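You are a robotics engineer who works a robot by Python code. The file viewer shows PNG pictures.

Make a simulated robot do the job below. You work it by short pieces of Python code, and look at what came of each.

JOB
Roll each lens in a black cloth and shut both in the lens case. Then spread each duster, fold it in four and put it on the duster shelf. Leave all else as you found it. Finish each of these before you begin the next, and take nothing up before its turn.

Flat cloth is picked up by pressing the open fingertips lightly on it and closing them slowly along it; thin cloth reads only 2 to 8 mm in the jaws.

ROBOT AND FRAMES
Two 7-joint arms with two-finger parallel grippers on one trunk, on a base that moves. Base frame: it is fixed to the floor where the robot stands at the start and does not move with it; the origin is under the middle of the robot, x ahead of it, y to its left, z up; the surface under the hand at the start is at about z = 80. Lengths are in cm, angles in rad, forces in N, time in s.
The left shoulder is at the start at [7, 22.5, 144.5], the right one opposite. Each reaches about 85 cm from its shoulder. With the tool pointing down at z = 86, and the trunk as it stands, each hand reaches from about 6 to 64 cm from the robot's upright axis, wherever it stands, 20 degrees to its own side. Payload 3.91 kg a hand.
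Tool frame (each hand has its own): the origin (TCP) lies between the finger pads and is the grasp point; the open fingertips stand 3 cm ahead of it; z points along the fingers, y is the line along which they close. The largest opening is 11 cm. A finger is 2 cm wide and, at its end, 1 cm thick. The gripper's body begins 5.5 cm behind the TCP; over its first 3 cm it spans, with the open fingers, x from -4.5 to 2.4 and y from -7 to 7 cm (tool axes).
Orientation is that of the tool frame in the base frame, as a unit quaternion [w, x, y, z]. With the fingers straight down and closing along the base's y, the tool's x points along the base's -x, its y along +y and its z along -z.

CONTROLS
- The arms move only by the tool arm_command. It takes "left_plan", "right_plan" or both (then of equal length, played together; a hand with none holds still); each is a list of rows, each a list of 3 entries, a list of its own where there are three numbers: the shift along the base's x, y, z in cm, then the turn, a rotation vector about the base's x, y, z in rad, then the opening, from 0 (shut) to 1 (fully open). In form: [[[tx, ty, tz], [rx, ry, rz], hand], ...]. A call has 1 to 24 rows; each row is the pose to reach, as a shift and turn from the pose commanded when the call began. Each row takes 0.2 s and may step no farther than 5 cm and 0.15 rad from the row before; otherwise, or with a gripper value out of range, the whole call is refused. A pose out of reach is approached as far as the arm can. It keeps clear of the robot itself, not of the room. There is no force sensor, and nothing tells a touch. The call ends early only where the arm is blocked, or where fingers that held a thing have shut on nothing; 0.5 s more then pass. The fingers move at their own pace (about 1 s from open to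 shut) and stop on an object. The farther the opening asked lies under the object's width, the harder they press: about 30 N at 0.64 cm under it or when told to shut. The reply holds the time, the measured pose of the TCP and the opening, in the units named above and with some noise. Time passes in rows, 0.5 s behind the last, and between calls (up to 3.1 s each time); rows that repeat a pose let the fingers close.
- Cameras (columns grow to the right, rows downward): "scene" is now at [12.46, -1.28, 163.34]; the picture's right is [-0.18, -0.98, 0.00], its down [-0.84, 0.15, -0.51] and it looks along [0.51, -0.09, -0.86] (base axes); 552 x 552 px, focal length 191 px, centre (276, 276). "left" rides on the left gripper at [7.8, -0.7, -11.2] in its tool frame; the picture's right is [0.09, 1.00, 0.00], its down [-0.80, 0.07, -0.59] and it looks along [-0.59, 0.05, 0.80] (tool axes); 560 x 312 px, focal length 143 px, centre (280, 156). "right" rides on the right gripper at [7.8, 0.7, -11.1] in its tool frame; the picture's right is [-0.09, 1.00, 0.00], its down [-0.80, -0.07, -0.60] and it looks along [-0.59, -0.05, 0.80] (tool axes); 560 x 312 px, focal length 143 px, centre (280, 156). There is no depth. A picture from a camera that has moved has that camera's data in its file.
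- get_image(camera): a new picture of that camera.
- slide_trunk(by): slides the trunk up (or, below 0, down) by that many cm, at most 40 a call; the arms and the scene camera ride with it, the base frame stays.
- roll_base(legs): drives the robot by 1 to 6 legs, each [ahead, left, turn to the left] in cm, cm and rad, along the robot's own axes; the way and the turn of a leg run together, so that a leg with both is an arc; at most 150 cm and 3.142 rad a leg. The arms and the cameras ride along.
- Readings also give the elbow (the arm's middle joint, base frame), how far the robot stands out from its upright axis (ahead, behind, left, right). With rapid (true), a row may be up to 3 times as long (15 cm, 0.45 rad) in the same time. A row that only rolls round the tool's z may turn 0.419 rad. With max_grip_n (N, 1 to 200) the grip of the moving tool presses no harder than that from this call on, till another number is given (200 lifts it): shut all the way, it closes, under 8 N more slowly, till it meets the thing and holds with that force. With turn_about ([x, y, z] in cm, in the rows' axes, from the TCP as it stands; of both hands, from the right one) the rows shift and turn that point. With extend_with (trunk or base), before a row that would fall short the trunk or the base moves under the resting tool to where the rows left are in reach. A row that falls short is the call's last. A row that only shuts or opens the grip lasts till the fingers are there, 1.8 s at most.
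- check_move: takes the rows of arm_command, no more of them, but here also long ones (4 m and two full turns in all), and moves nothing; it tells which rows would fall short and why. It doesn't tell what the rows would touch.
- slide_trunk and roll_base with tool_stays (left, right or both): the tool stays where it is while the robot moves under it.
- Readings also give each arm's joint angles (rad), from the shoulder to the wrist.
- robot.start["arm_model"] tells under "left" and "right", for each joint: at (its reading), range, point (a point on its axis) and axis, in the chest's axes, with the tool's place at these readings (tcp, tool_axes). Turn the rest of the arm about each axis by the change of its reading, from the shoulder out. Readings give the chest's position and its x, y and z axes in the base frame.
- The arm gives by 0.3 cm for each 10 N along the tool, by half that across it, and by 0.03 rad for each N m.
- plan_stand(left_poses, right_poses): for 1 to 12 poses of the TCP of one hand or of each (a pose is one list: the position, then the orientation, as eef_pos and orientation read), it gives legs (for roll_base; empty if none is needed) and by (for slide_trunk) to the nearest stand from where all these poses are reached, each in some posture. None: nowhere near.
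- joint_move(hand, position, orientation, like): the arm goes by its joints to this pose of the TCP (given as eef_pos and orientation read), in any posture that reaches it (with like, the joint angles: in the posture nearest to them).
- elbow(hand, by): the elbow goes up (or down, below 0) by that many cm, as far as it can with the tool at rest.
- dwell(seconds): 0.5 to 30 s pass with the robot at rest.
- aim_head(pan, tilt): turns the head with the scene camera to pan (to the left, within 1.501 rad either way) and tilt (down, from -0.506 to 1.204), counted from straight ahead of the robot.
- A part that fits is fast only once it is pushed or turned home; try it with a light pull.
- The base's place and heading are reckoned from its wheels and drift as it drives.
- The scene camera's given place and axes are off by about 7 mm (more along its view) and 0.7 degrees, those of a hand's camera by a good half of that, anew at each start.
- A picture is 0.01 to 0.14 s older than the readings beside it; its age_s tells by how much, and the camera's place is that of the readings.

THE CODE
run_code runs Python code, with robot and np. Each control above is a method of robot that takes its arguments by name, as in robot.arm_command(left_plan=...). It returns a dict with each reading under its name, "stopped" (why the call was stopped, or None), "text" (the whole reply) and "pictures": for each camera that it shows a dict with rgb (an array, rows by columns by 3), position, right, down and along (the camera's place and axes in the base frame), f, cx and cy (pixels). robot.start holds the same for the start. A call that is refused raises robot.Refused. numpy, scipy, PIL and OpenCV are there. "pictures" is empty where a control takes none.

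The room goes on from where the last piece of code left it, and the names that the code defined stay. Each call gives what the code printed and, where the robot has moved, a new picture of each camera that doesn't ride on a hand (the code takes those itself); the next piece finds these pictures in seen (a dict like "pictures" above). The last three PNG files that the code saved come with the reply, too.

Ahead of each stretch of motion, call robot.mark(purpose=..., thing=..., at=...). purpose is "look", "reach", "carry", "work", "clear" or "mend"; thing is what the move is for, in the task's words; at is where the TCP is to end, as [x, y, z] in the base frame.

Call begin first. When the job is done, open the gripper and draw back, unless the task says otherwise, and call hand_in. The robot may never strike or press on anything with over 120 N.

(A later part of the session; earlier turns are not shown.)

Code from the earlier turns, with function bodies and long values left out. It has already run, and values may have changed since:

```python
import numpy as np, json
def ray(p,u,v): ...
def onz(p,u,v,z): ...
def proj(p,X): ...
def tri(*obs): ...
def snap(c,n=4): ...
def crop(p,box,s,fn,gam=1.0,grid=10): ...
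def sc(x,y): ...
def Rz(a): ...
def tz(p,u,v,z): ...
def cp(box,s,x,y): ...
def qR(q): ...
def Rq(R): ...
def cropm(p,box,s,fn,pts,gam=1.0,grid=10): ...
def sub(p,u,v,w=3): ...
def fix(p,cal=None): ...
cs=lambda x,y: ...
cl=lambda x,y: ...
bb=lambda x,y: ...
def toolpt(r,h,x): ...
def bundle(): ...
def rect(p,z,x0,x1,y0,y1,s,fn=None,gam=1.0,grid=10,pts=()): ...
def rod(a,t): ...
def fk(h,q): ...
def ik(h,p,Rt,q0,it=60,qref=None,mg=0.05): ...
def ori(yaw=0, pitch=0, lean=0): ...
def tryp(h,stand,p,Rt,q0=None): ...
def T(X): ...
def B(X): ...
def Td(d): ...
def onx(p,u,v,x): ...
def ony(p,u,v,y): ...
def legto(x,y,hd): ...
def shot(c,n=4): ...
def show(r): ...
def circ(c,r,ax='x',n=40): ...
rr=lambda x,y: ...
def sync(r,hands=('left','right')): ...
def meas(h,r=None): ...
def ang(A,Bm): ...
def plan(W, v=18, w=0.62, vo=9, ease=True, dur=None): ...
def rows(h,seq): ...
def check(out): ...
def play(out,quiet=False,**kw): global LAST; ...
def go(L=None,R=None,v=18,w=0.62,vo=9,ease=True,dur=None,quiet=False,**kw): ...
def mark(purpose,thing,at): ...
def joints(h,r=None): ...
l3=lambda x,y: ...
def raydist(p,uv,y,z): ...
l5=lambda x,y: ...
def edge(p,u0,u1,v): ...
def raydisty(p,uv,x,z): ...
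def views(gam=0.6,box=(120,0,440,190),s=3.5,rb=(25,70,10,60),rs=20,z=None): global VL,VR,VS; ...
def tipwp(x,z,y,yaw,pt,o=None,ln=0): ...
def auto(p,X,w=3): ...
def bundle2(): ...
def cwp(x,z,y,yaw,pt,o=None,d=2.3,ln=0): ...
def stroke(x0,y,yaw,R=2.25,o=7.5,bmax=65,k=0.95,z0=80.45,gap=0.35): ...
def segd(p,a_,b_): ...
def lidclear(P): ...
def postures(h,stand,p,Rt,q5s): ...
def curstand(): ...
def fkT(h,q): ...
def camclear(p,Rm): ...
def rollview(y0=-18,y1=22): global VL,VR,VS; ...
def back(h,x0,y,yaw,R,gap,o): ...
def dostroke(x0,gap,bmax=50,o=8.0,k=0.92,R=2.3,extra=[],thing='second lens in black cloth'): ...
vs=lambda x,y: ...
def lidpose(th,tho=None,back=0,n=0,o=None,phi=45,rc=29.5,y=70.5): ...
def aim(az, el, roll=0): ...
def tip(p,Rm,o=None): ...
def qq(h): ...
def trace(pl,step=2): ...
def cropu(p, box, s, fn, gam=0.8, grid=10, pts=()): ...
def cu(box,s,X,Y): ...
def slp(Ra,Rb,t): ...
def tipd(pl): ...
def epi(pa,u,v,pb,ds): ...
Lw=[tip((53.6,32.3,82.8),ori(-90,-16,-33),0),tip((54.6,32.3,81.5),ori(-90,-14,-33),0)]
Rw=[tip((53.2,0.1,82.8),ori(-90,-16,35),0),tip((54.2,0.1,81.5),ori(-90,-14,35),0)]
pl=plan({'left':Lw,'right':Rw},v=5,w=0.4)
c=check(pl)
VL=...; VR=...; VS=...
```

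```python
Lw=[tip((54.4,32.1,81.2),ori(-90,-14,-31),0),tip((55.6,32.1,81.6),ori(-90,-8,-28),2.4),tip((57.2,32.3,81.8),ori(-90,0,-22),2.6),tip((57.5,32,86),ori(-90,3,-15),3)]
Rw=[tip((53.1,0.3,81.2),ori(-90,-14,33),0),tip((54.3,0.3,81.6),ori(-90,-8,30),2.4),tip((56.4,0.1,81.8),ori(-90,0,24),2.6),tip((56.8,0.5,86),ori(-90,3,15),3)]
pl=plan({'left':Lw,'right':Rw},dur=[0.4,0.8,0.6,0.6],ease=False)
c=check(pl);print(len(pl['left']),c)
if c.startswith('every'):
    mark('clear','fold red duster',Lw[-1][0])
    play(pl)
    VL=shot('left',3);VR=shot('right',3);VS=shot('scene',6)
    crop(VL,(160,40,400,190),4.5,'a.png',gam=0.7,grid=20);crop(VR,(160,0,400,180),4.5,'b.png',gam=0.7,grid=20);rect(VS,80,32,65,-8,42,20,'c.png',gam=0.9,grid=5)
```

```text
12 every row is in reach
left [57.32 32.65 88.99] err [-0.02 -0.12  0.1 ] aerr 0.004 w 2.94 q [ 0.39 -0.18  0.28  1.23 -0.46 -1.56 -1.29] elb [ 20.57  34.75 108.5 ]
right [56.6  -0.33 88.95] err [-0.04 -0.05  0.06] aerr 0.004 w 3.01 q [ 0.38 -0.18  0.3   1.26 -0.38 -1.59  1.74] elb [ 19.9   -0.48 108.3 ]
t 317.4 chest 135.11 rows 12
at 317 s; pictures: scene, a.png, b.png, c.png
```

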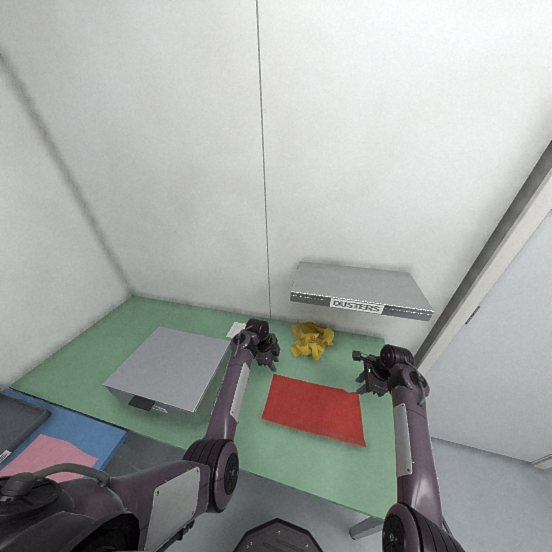

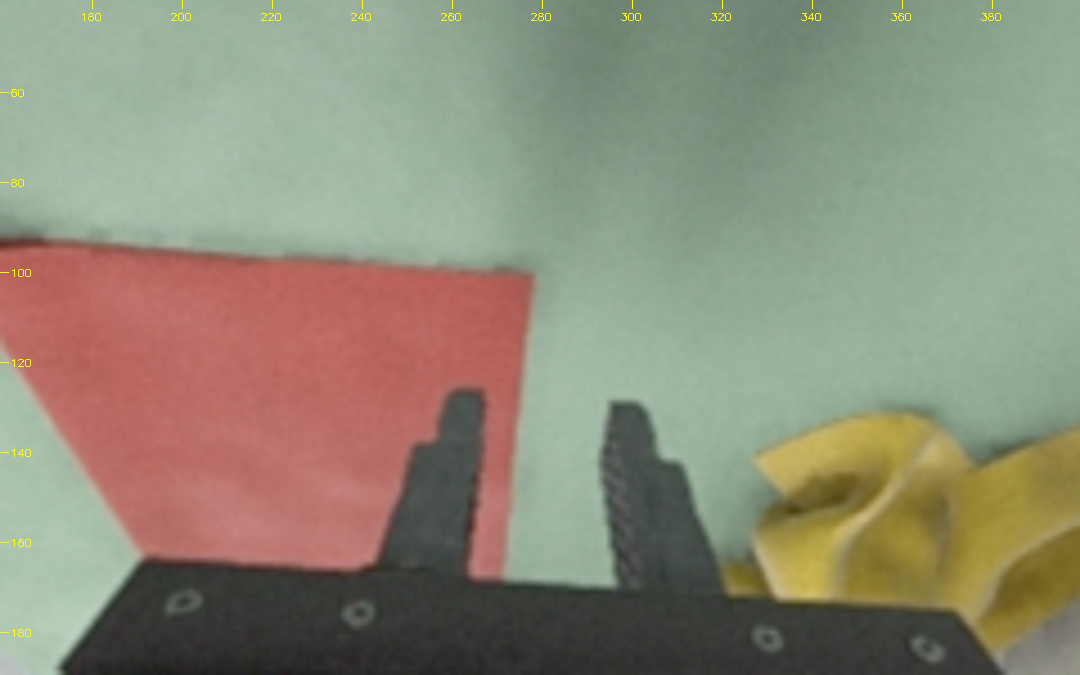

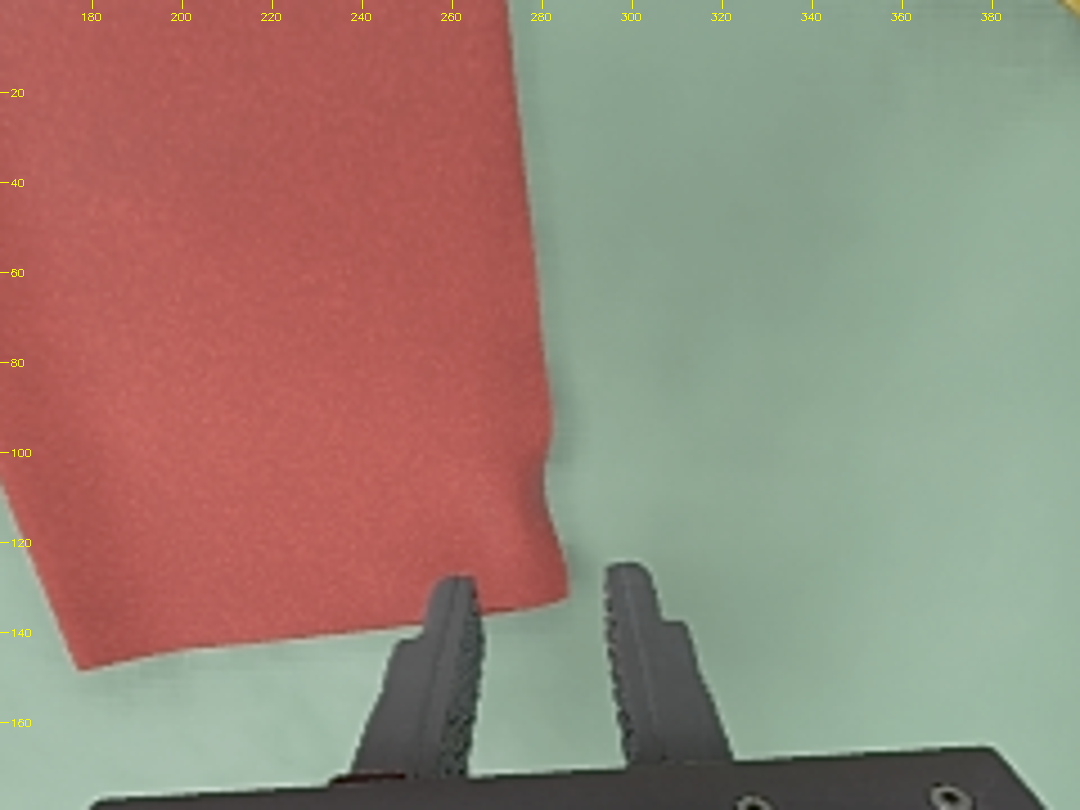

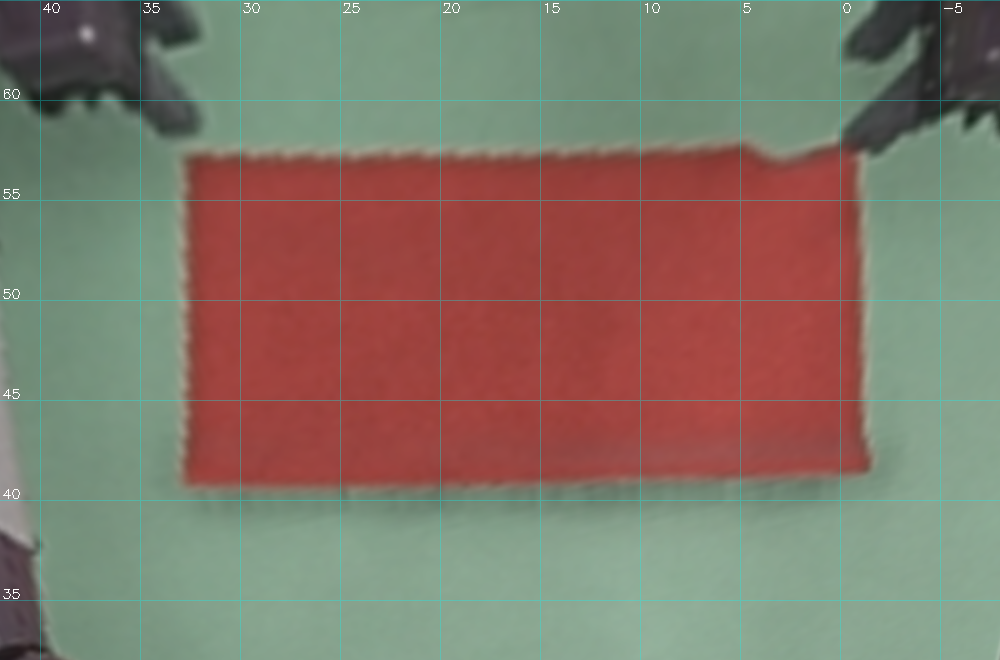

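```python
VS=shot('scene',10)
crop(VS,(280,250,445,330),7,'a.png',gam=1.0,grid=10)
for nm,a in [('L far',(VL,278.5,100.5)),('R far',(VR,286,132.5)),('R fold',(VR,177,148.5))]: print(nm,tz(*a,80.25))
ym=15.85
for pn,pf in [(0,0),(10,0),(15,-3)]:
    Lw=[tip((56.5,24,86),ori(-135,0,-5),3.2),tip((55.3,ym,83),ori(-180,pf),3.2),tip((55.3,ym,80),ori(-180,pf),3.2)]
    Rw=[tip((48,6,86),ori(-45,pn/2,5),3.2),tip((42.5,ym,83),ori(0,pn),3.2),tip((42.5,ym,80),ori(0,pn),3.2)]
    pl=plan({'left':Lw,'right':Rw},v=14);print(pn,pf,len(pl['left']),check(pl))
```

```text
L far [57.2  32.84 80.25]
R far [57.61 -0.58 80.25]
R fold [40.54 -1.38 80.25]
0 0 16 right hand would fall short: row 6, 7, 8, 9, 10, 11, 12, 13, 14, 15 (row 6: the arm would meet the robot's body; short by 1.6 cm and 0.122 rad; another posture of the arm reaches the last pose; with extend_with the robot looks for a place from which the rows are in reach)
10 0 17 every row is in reach
15 -3 17 every row is in reach
at 317 s; pictures: scene, a.png
```

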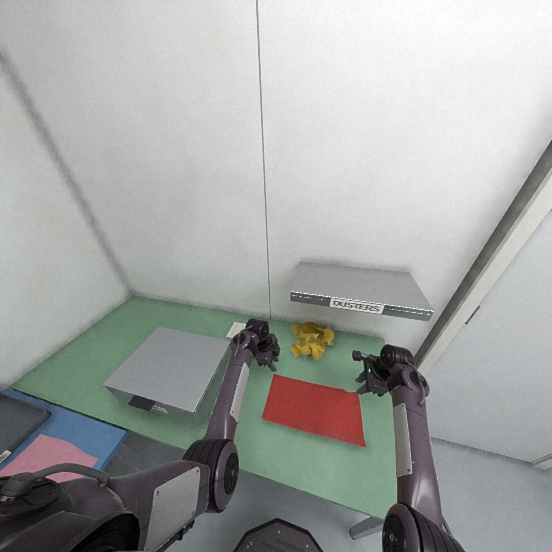

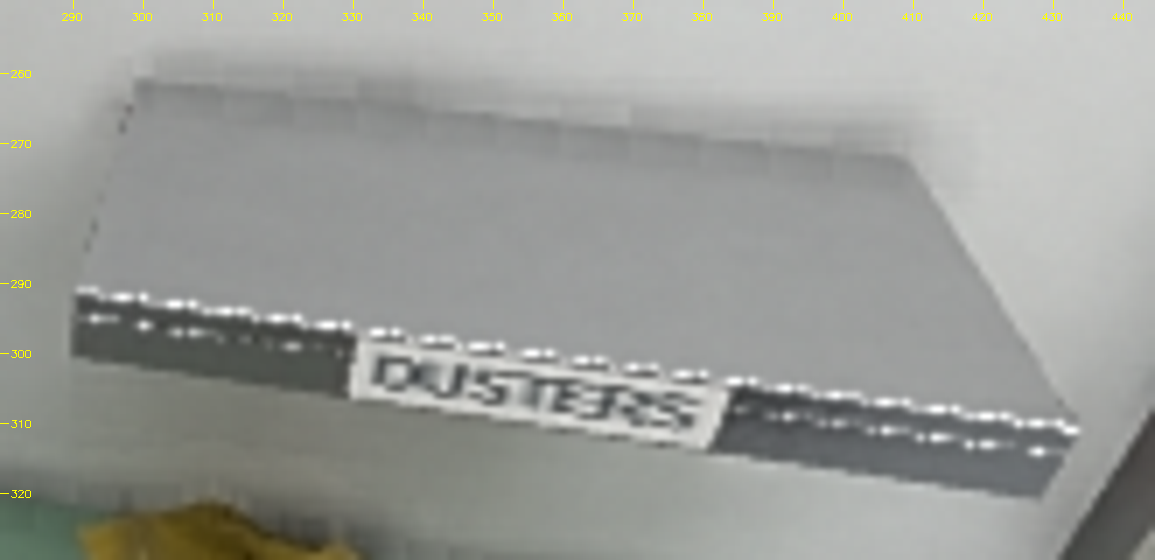

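```python
bl=onx(VS,299,260.7,87.3);br=onx(VS,409,272,87.6);print(bl,br)
zs_=(bl[2]+br[2])/2
print(tz(VS,290.3,290.7,zs_),tz(VS,434,310.8,zs_))
ym=15.9
RF=ori(-180,0);RN=ori(0,12)
Lw=[tip((56.5,24,86),ori(-135,0,-5),3.2),tip((55.4,ym,82.6),RF,3.3)]
Rw=[tip((48,6,86),ori(-45,7,5),3.2),tip((42.5,ym,82.8),RN,3.3)]
pl=plan({'left':Lw,'right':Rw},v=14);c=check(pl);print(len(pl['left']),c)
if c.startswith('every'):
    mark('reach','red duster middle line',Lw[-1][0])
    play(pl)
    VL=shot('left',4);VR=shot('right',4);VS=shot('scene',4)
    crop(VL,(100,40,460,190),3,'a.png',gam=0.7,grid=20);crop(VR,(100,40,460,190),3,'b.png',gam=0.7,grid=20);crop(VS,(180,280,420,500),4.5,'c.png',gam=0.7,grid=20)
```

```text
[ 87.3   28.49 118.4 ] [ 87.6  -14.08 118.41]
[ 65.63  28.22 118.4 ] [ 65.75 -14.41 118.4 ]
16 every row is in reach
left [55.38 15.83 85.61] err [-0.02 -0.07  0.01] aerr 0.004 w 3.26 q [ 0.68 -0.15 -0.47  0.73 -0.8  -1.33 -1.89] elb [ 27.31  34.05 113.3 ]
right [41.85 15.77 85.71] err [-0.03 -0.13 -0.02] aerr 0.003 w 3.3 q [ 0.24  0.18 -0.73  1.55 -0.94 -1.38  1.66] elb [ 15.74  -9.51 106.6 ]
t 321.4 chest 135.1 rows 16
at 321 s; pictures: scene, a.png, b.png, c.png
```

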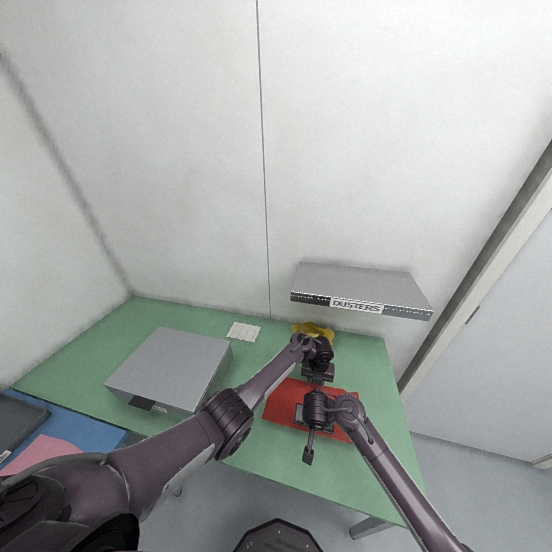

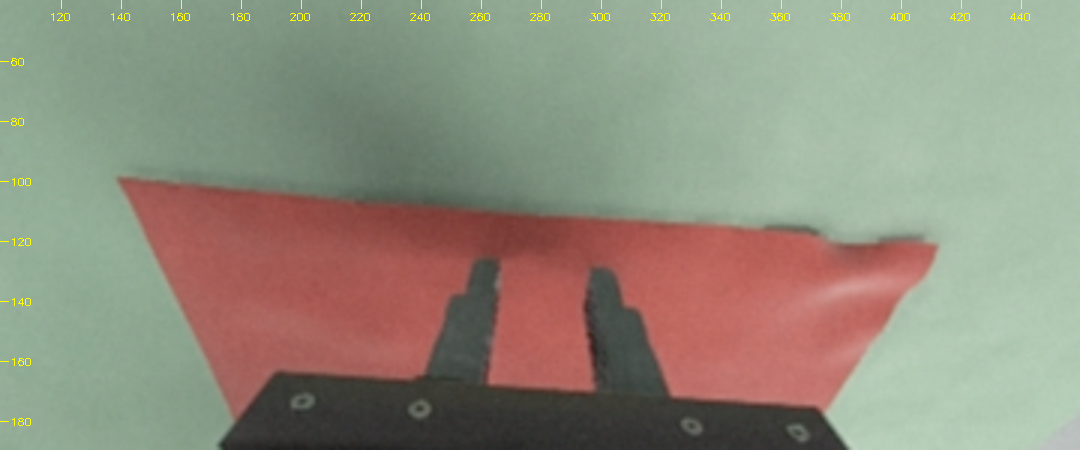

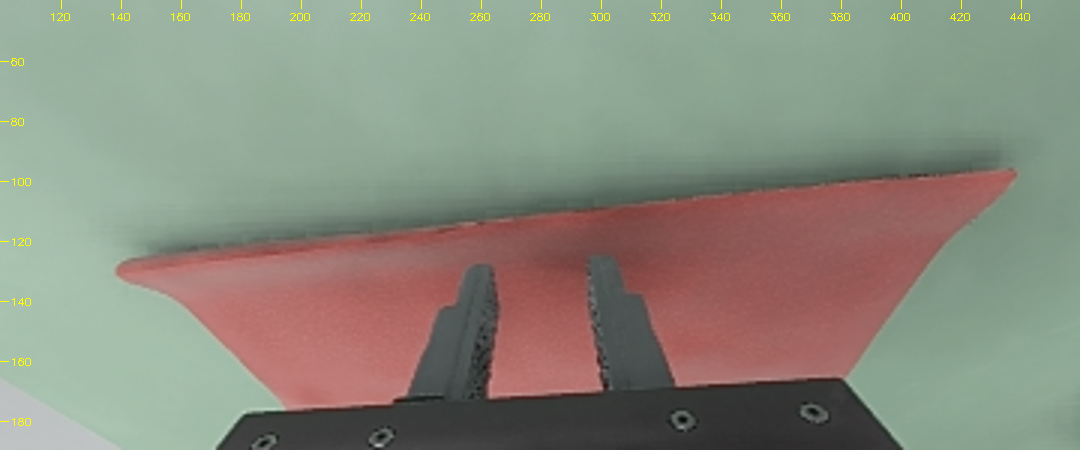

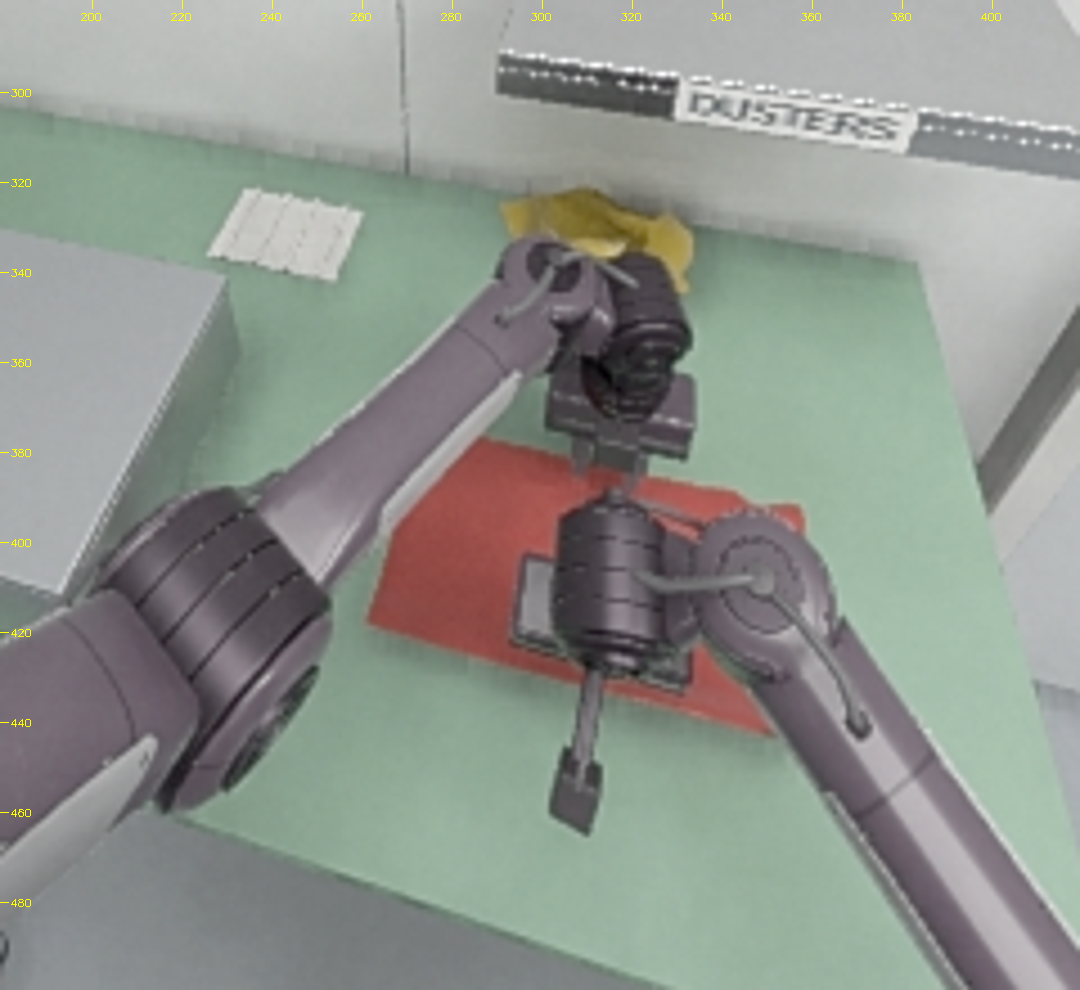

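```python
a=tz(VL,139,98.5,80.25);b=tz(VL,412.5,121,80.4);print(a,b,(a+b)/2)
for z in (80.5,81,81.5):
    c_=tz(VR,138,129.5,z);d_=tz(VR,438.5,97.5,z);print(z,c_,d_,(c_+d_)/2)
crop(VR,(125,105,205,160),12,'b.png',gam=0.7,grid=10)
```

```text
[57.44 32.76 80.25] [57.67 -0.67 80.4 ] [57.55 16.05 80.33]
80.5 [41.73 -2.05 80.5 ] [40.83 32.88 80.5 ] [41.28 15.41 80.5 ]
81 [41.4  -1.42 81.  ] [40.53 32.31 81.  ] [40.97 15.45 81.  ]
81.5 [41.07 -0.78 81.5 ] [40.24 31.75 81.5 ] [40.65 15.48 81.5 ]
at 321 s; pictures: b.png
```

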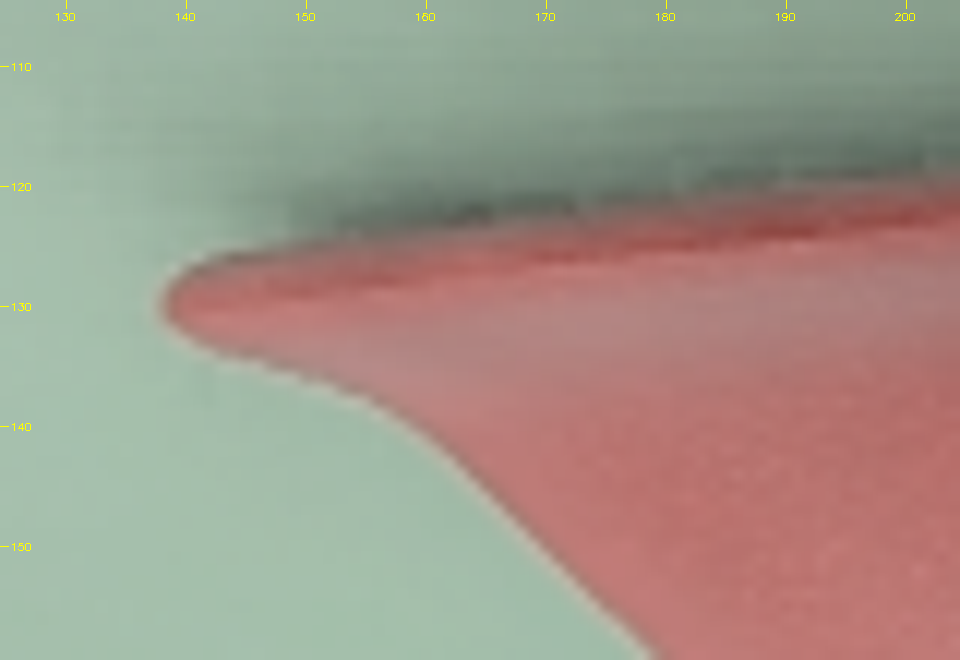

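```python
pF=np.array([55.4,16.1,80.0]);pN=np.array([42.6,15.75,80.15])
mark('reach','red duster middle line',pF+[0,0,3])
go(L=[tip(pF,RF,3.3)],R=[tip(pN,RN,3.3)],v=4)
```

```text
left [55.45 15.93 83.27] err [ 0.05 -0.17  0.27] aerr 0.003 w 3.26 q [ 0.71 -0.15 -0.53  0.62 -0.72 -1.23 -1.94] elb [ 27.84  33.86 113.8 ]
right [41.92 15.64 83.32] err [-0.06 -0.11  0.24] aerr 0.005 w 3.3 q [ 0.29  0.23 -0.83  1.5  -0.83 -1.29  1.65] elb [ 16.87 -10.74 107.2 ]
t 322.9 chest 135.12 rows 6
at 323 s; pictures: scene
```

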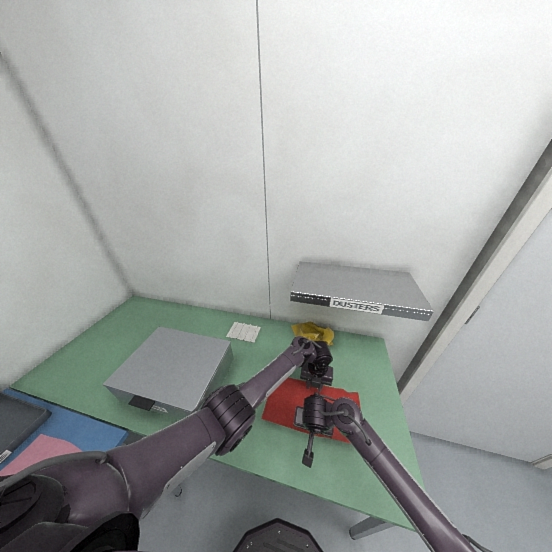

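```python
mark('work','fold red duster',pF+[0,0,3])
go(L=[(None,None,0.0),(None,None,0.0)],R=[(None,None,0.0),(None,None,0.0)],dur=[1.8,0.6],ease=False,max_grip_n=30)
VL=shot('left',4);VR=shot('right',4)
crop(VL,(200,70,360,170),7,'a.png',gam=0.7,grid=20);crop(VR,(200,70,360,170),7,'b.png',gam=0.7,grid=20);crop(VL,(100,40,460,190),3,'c.png',gam=0.7,grid=20)
```

```text
left [55.46 15.91 83.27] err [ 0.06 -0.19  0.27] aerr 0.005 w 0.26 q [ 0.7  -0.15 -0.53  0.63 -0.73 -1.23 -1.93] elb [ 27.8   33.95 113.7 ]
right [41.94 15.63 83.31] err [-0.03 -0.12  0.23] aerr 0.006 w 0.38 q [ 0.29  0.23 -0.83  1.5  -0.84 -1.28  1.64] elb [ 16.83 -10.87 107.2 ]
t 326.9 chest 135.1 rows 12
at 327 s; pictures: scene, a.png, b.png, c.png
```

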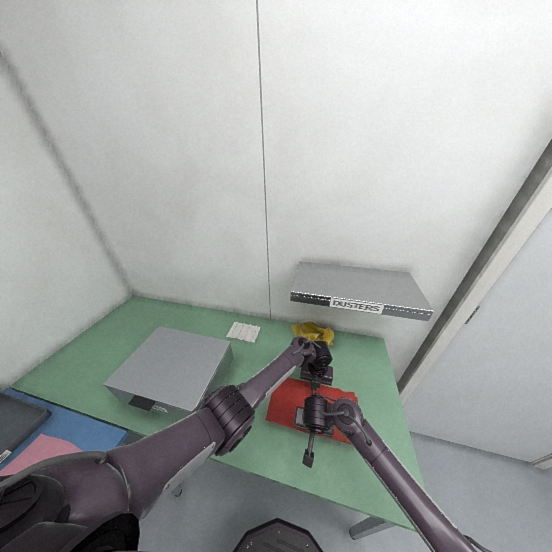

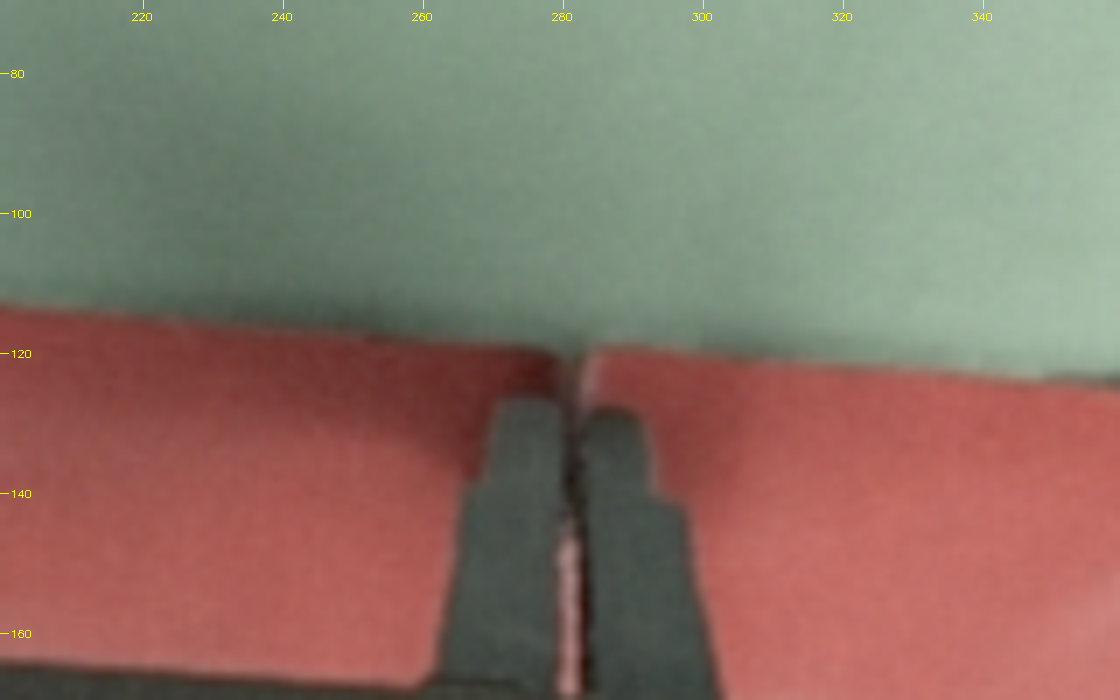

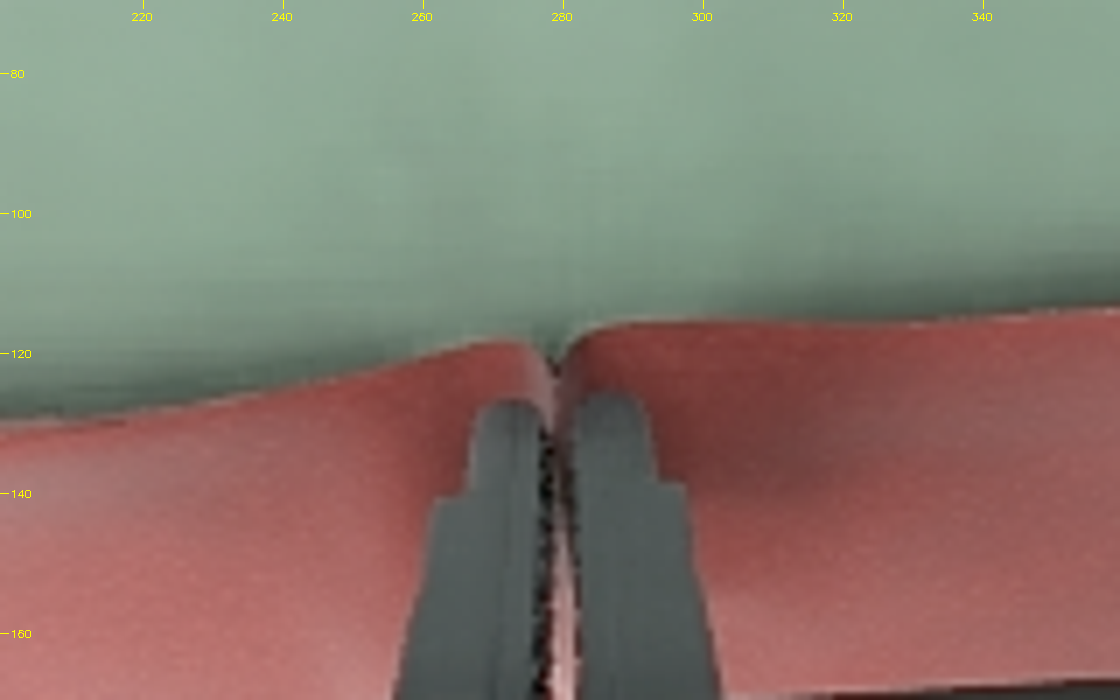

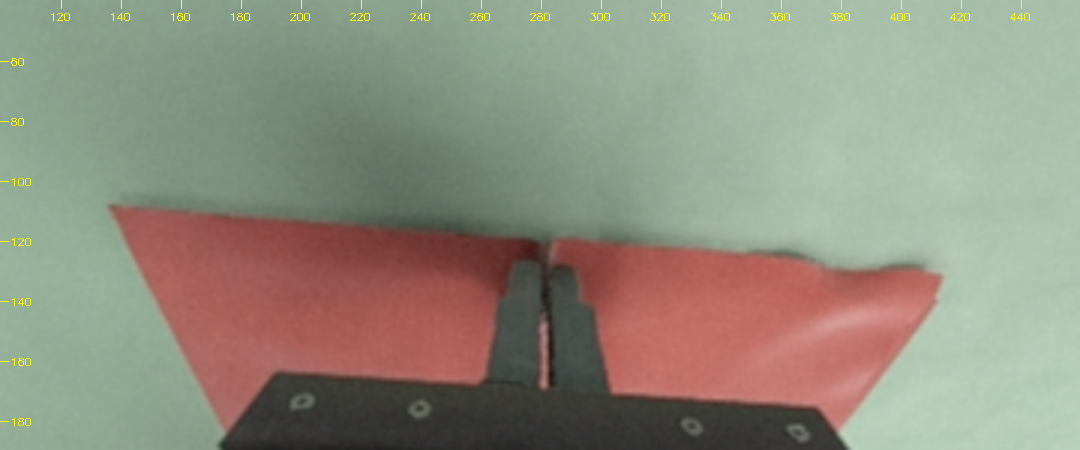

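```python
def pair(c,psi,tau,d,dn=12,df=0,o=0):
    Z=Rz(np.radians(psi));c=np.array(c,float);a=Z[:,0]*d/2
    return tip(c+a,Z@ori(-180,-df,-tau),o),tip(c-a,Z@ori(0,dn,-tau),o)
dsp=12.85
W1=[pair((48.6,15.9,86),1.5,0,dsp),pair((46,15.9,98),1.5,0,dsp,12,2)]
W2=[pair((48,16,107),45,25,dsp,12,6),pair((55,16,122),88,62,dsp,10,10),pair((62,16.3,136),90,72,dsp,10,10),pair((83.5,16.5,136.5),90,68,dsp,10,10)]
W=W1+W2
pl=plan({'left':[w[0] for w in W],'right':[w[1] for w in W]},v=14);print(len(pl['left']),check(pl),tipd(pl).min(),tipd(pl).max())
pl=plan({'left':[w[0] for w in W1],'right':[w[1] for w in W1]},v=10);c=check(pl);print(c)
if c.startswith('every'):
    mark('work','fold red duster',W1[-1][0][0])
    play(pl)
    VL=shot('left',3);VR=shot('right',3);VS=shot('scene',3)
    crop(VL,(160,0,400,180),4.5,'a.png',gam=0.7,grid=20);crop(VR,(160,0,400,180),4.5,'b.png',gam=0.7,grid=20);crop(VS,(220,300,420,500),4.5,'c.png',gam=0.7,grid=20)
```

```text
37 right hand would fall short: row 8, 9, 10, 11, 12, 13, 14, 15, 16, 17, 18, 19, 20, 21, 22, 23, 24 (row 8: the arm would meet the robot's body; short by 2.0 cm and 0.175 rad; another posture of the arm reaches the last pose; with extend_with the robot looks for a place from which the rows are in reach) 12.047140866512542 12.976342711585943
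every row is in reach
left [ 52.55  15.93 101.03] err [ 0.03 -0.14  0.03] aerr 0.004 w 0.26 q [ 1.46  0.07 -1.65  1.1  -1.46 -0.03 -0.51] elb [ 37.28  39.4  131.5 ]
right [ 38.94  15.69 100.9 ] err [-0.01 -0.02 -0.03] aerr 0.003 w 0.35 q [ 0.03  0.05 -0.64  2.06 -0.21 -1.88  0.81] elb [  9.53  -5.69 105.1 ]
t 332.4 chest 135.05 rows 12
at 333 s; pictures: scene, a.png, b.png, c.png
```

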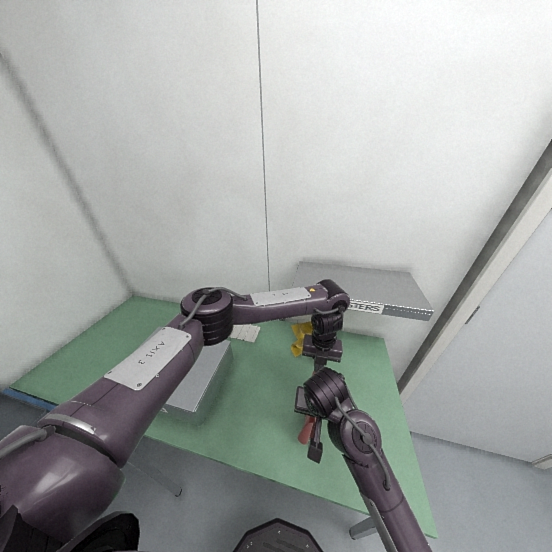

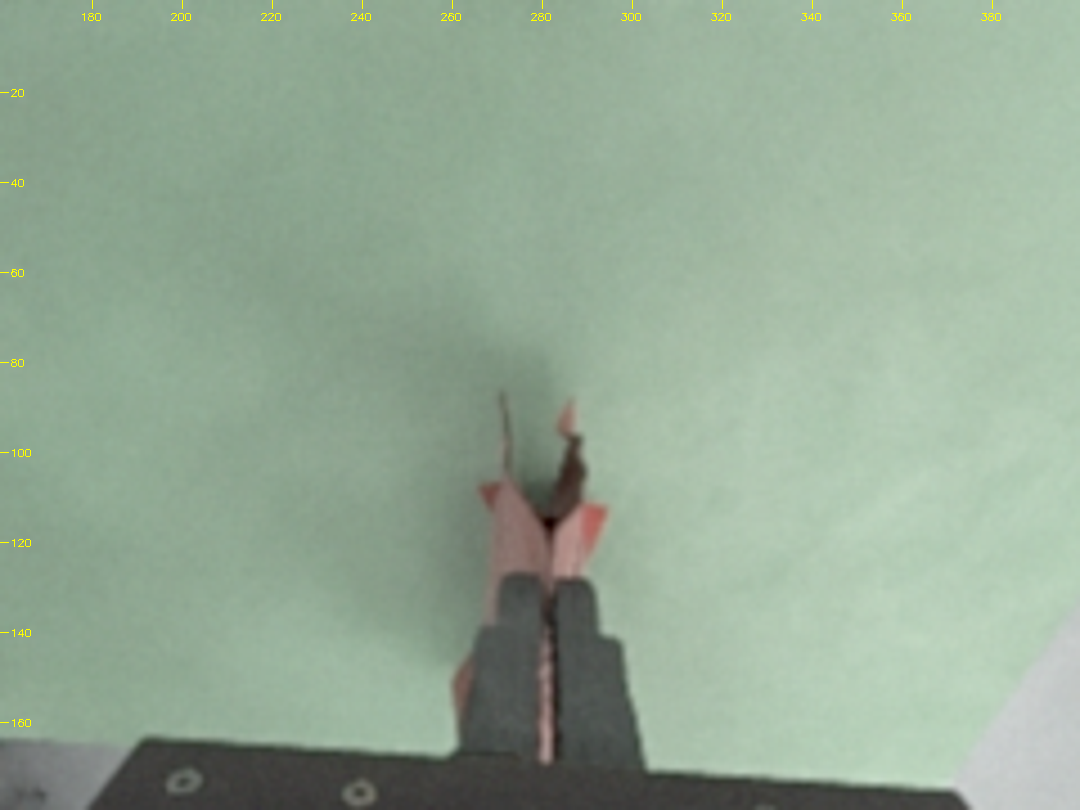

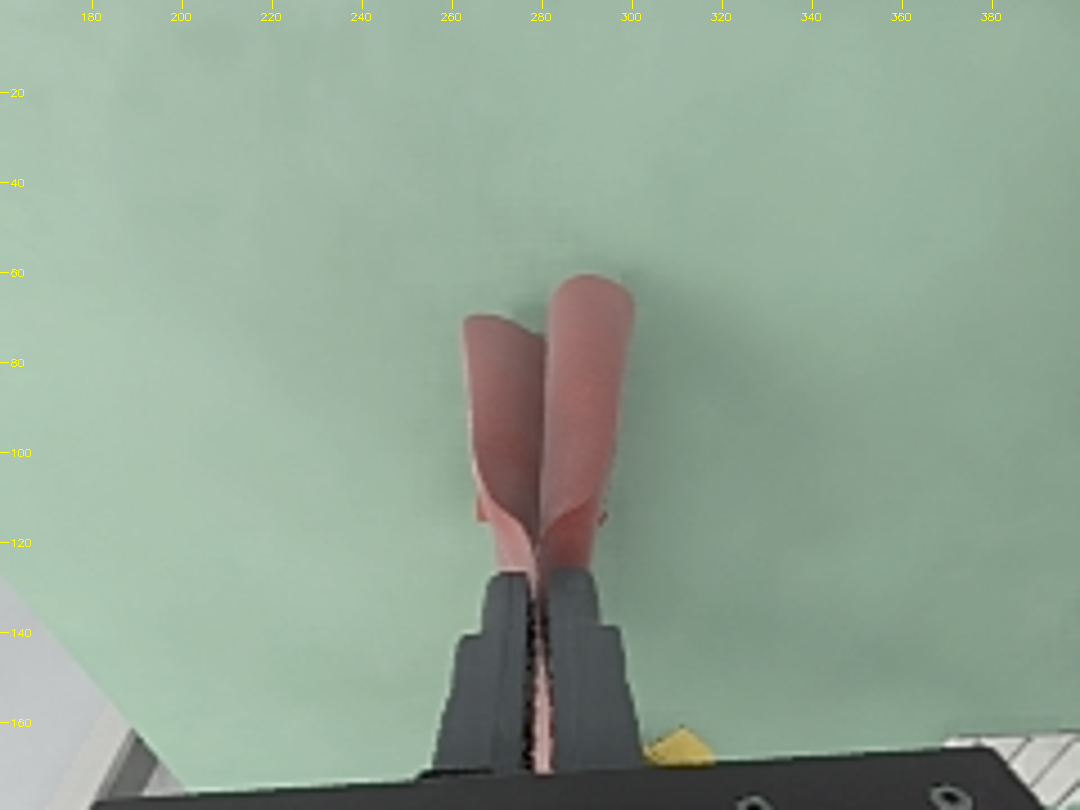

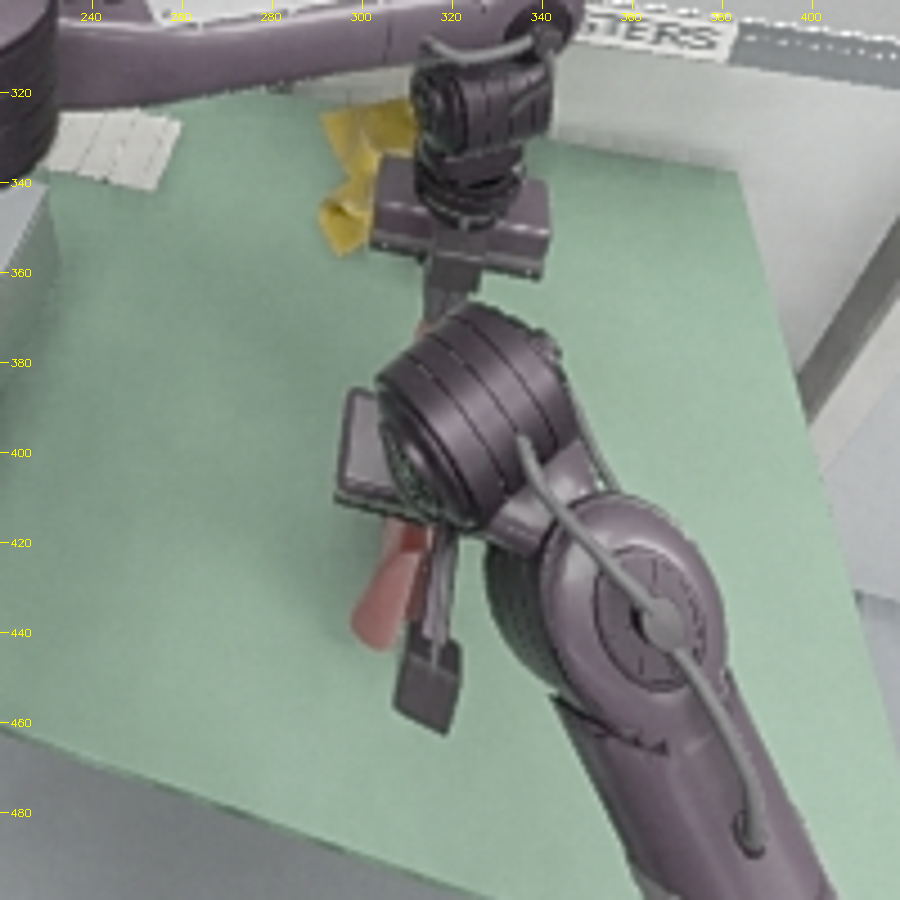

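```python
def pp(W,**k): return plan({'left':[w[0] for w in W],'right':[w[1] for w in W]},**k)
tail=[pair((62,16.3,136),90,72,dsp,10,10),pair((83.5,16.5,136.5),90,68,dsp,10,10)]
V={'a':[pair((49,16,98.5),30,10,dsp,26,0),pair((52,16,102),70,32,dsp,20,5),pair((56,16,119),90,62,dsp,10,10)],
   'b':[pair((50,14,98.5),35,20,dsp,24,0),pair((53,15,102),75,42,dsp,16,6),pair((56,16,119),90,66,dsp,10,10)],
   'c':[pair((50,18,98.5),30,15,dsp,30,-5),pair((53,18,101),70,40,dsp,22,2),pair((56,17,119),90,66,dsp,10,10)]}
for k,W in V.items():
    pl=pp(W,v=14);print(k,len(pl['left']),check(pl),tipd(pl).min().round(1),tipd(pl).max().round(1))
    pl=pp(W+tail,v=14);print('   ',len(pl['left']),check(pl))
```

```text
a 20 every row is in reach 12.7 13.0
    34 every row is in reach
b 20 every row is in reach 12.4 13.1
    34 every row is in reach
c 21 every row is in reach 12.4 13.1
    35 every row is in reach
at 333 s; pictures: scene
```

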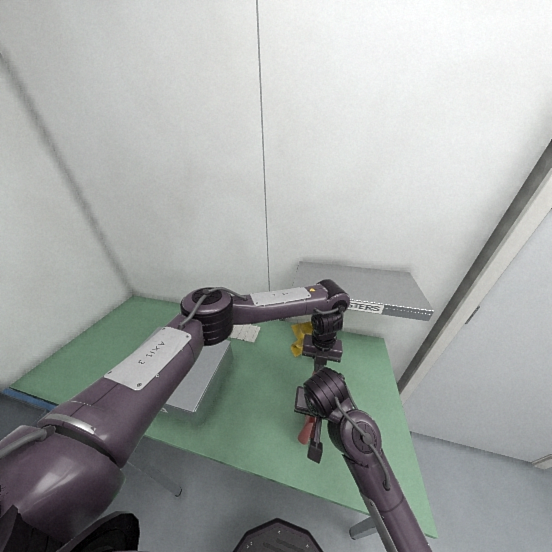

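```python
W=[pair((48.5,16,98.5),30,10,dsp,26,0),pair((51,16,102),70,32,dsp,20,5),pair((55,16,119),90,62,dsp,10,10),pair((62,16.3,137),90,72,dsp,10,10)]
pl=pp(W,v=17,w=0.68);c=check(pl);print(len(pl['left']),c)
print([ (s[0]+s[1]@np.array([10,0,-11.2])).round(0).tolist() for s in pl['left']][:10])
if c.startswith('every'):
    mark('carry','red duster',W[-1][0][0])
    play(pl)
    VL=shot('left',3);VR=shot('right',3);VS=shot('scene',3)
    crop(VL,(80,0,400,190),3.4,'a.png',gam=0.9,grid=20);crop(VR,(160,0,480,190),3.4,'b.png',gam=0.9,grid=20);crop(VS,(220,180,440,400),4.5,'c.png',gam=0.9,grid=20)
```

```text
23 every row is in reach
[[63.0, 17.0, 112.0], [63.0, 19.0, 112.0], [63.0, 21.0, 112.0], [63.0, 24.0, 112.0], [62.0, 26.0, 112.0], [61.0, 28.0, 113.0], [59.0, 30.0, 113.0], [57.0, 31.0, 113.0], [55.0, 33.0, 113.0], [53.0, 34.0, 113.0]]
left [ 59.26  23.22 137.88] err [ 0.07 -0.02 -0.03] aerr 0.001 w 0.26 q [ 1.78  0.67 -1.3   2.   -1.24 -0.81  0.99] elb [ 31.48  56.68 140.8 ]
right [ 59.28   9.34 137.81] err [ 0.09 -0.01 -0.1 ] aerr 0.006 w 0.35 q [ 0.74 -0.04 -0.14  2.05 -0.99 -1.49 -0.47] elb [ 28.94  -3.96 114.4 ]
t 338.5 chest 135.08 rows 23
at 339 s; pictures: scene, a.png, b.png, c.png
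```

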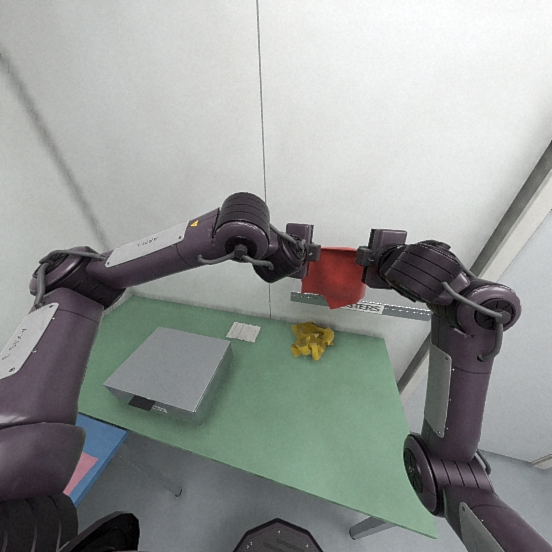

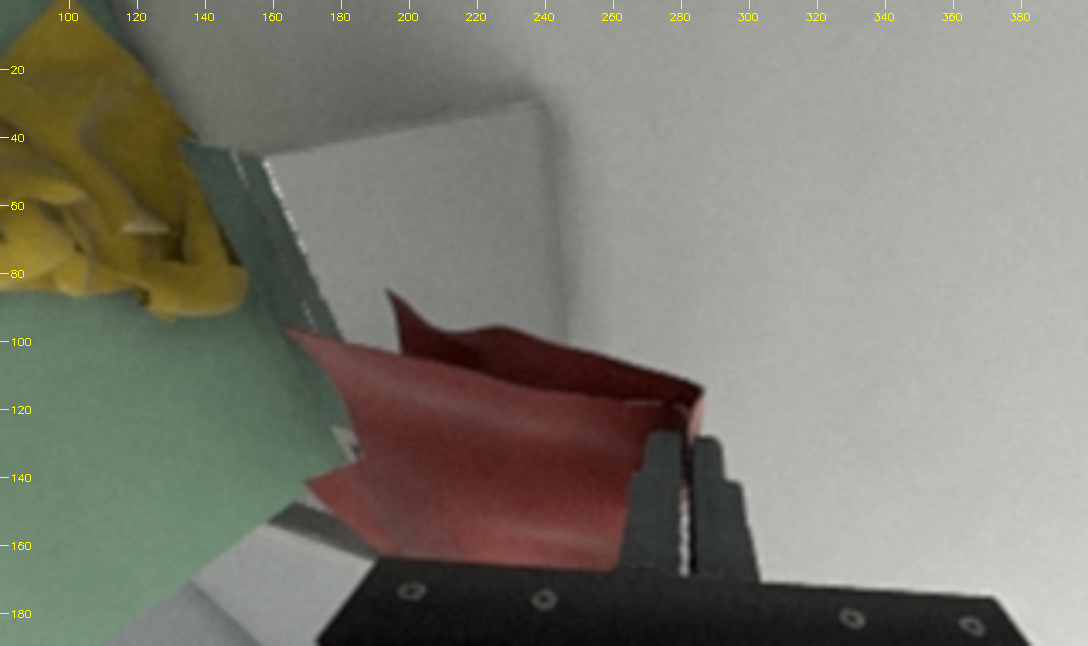

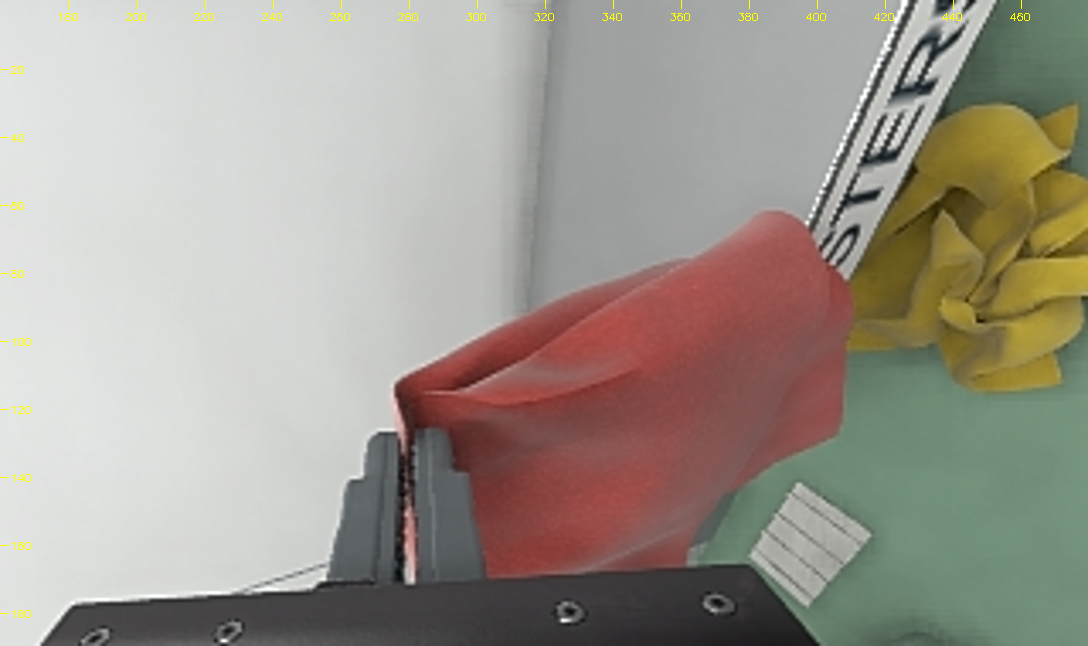

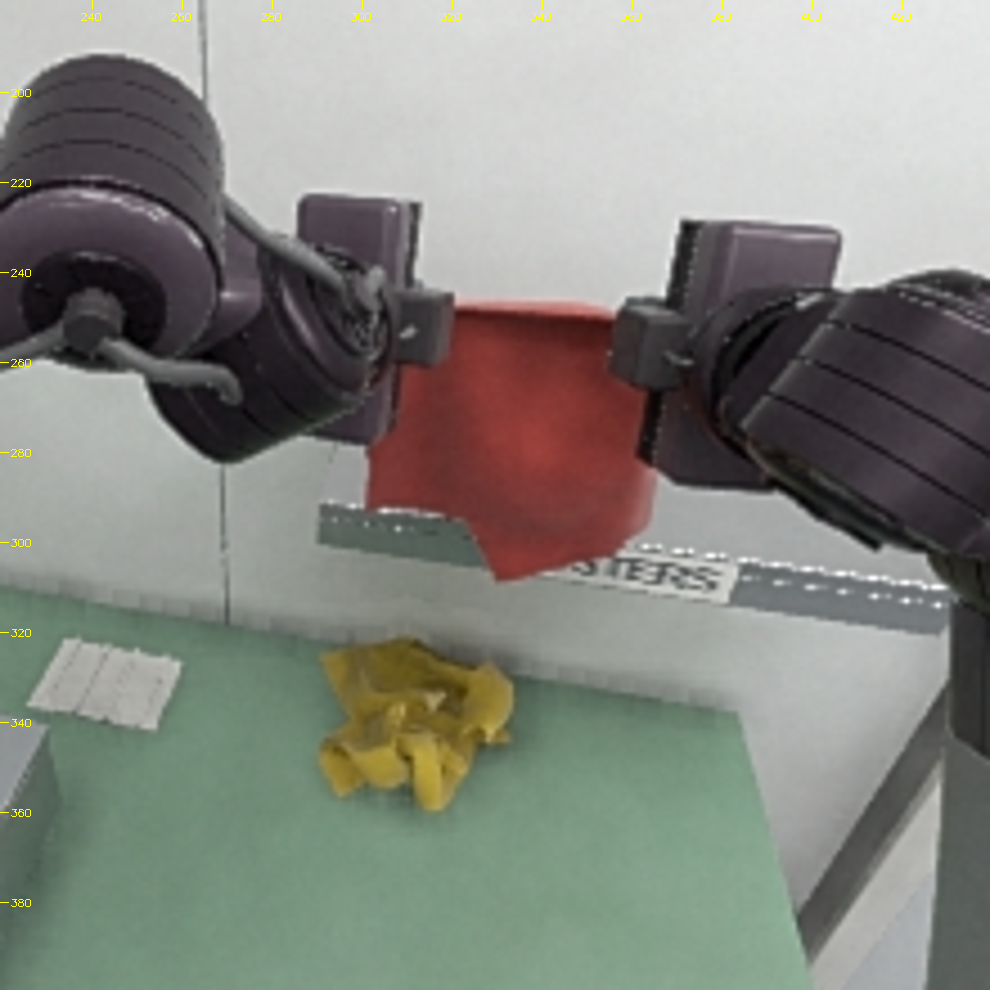

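```python
VL=shot('left',6);VR=shot('right',6);VS=shot('scene',6)
crop(VL,(150,70,300,175),7.5,'a.png',gam=0.7,grid=10);crop(VR,(265,50,425,175),7,'b.png',gam=0.7,grid=10);crop(VS,(290,235,380,320),11,'c.png',gam=0.8,grid=10)
X,e=tri((VL,157.5,45.5),(VS,290.3,290.7));print('shelf FL',T(X),e)
X,e=tri((VL,238,29),(VS,299,260.7));print('shelf BL',T(X),e)
X,e=tri((VL,133.5,41),(VS,290,300.2));print('shelf FL low',T(X),e)
```

```text
shelf FL [ 65.65  28.28 118.35] [array([0.2, 0.1]), array([-0.,  0.])]
shelf BL [ 86.96  28.61 118.04] [array([2.1, 0.7]), array([-0.3,  1. ])]
shelf FL low [ 65.72  28.24 114.14] [array([-0.4, -0.3]), array([ 0.1, -0.1])]
at 339 s; pictures: a.png, b.png, c.png
```

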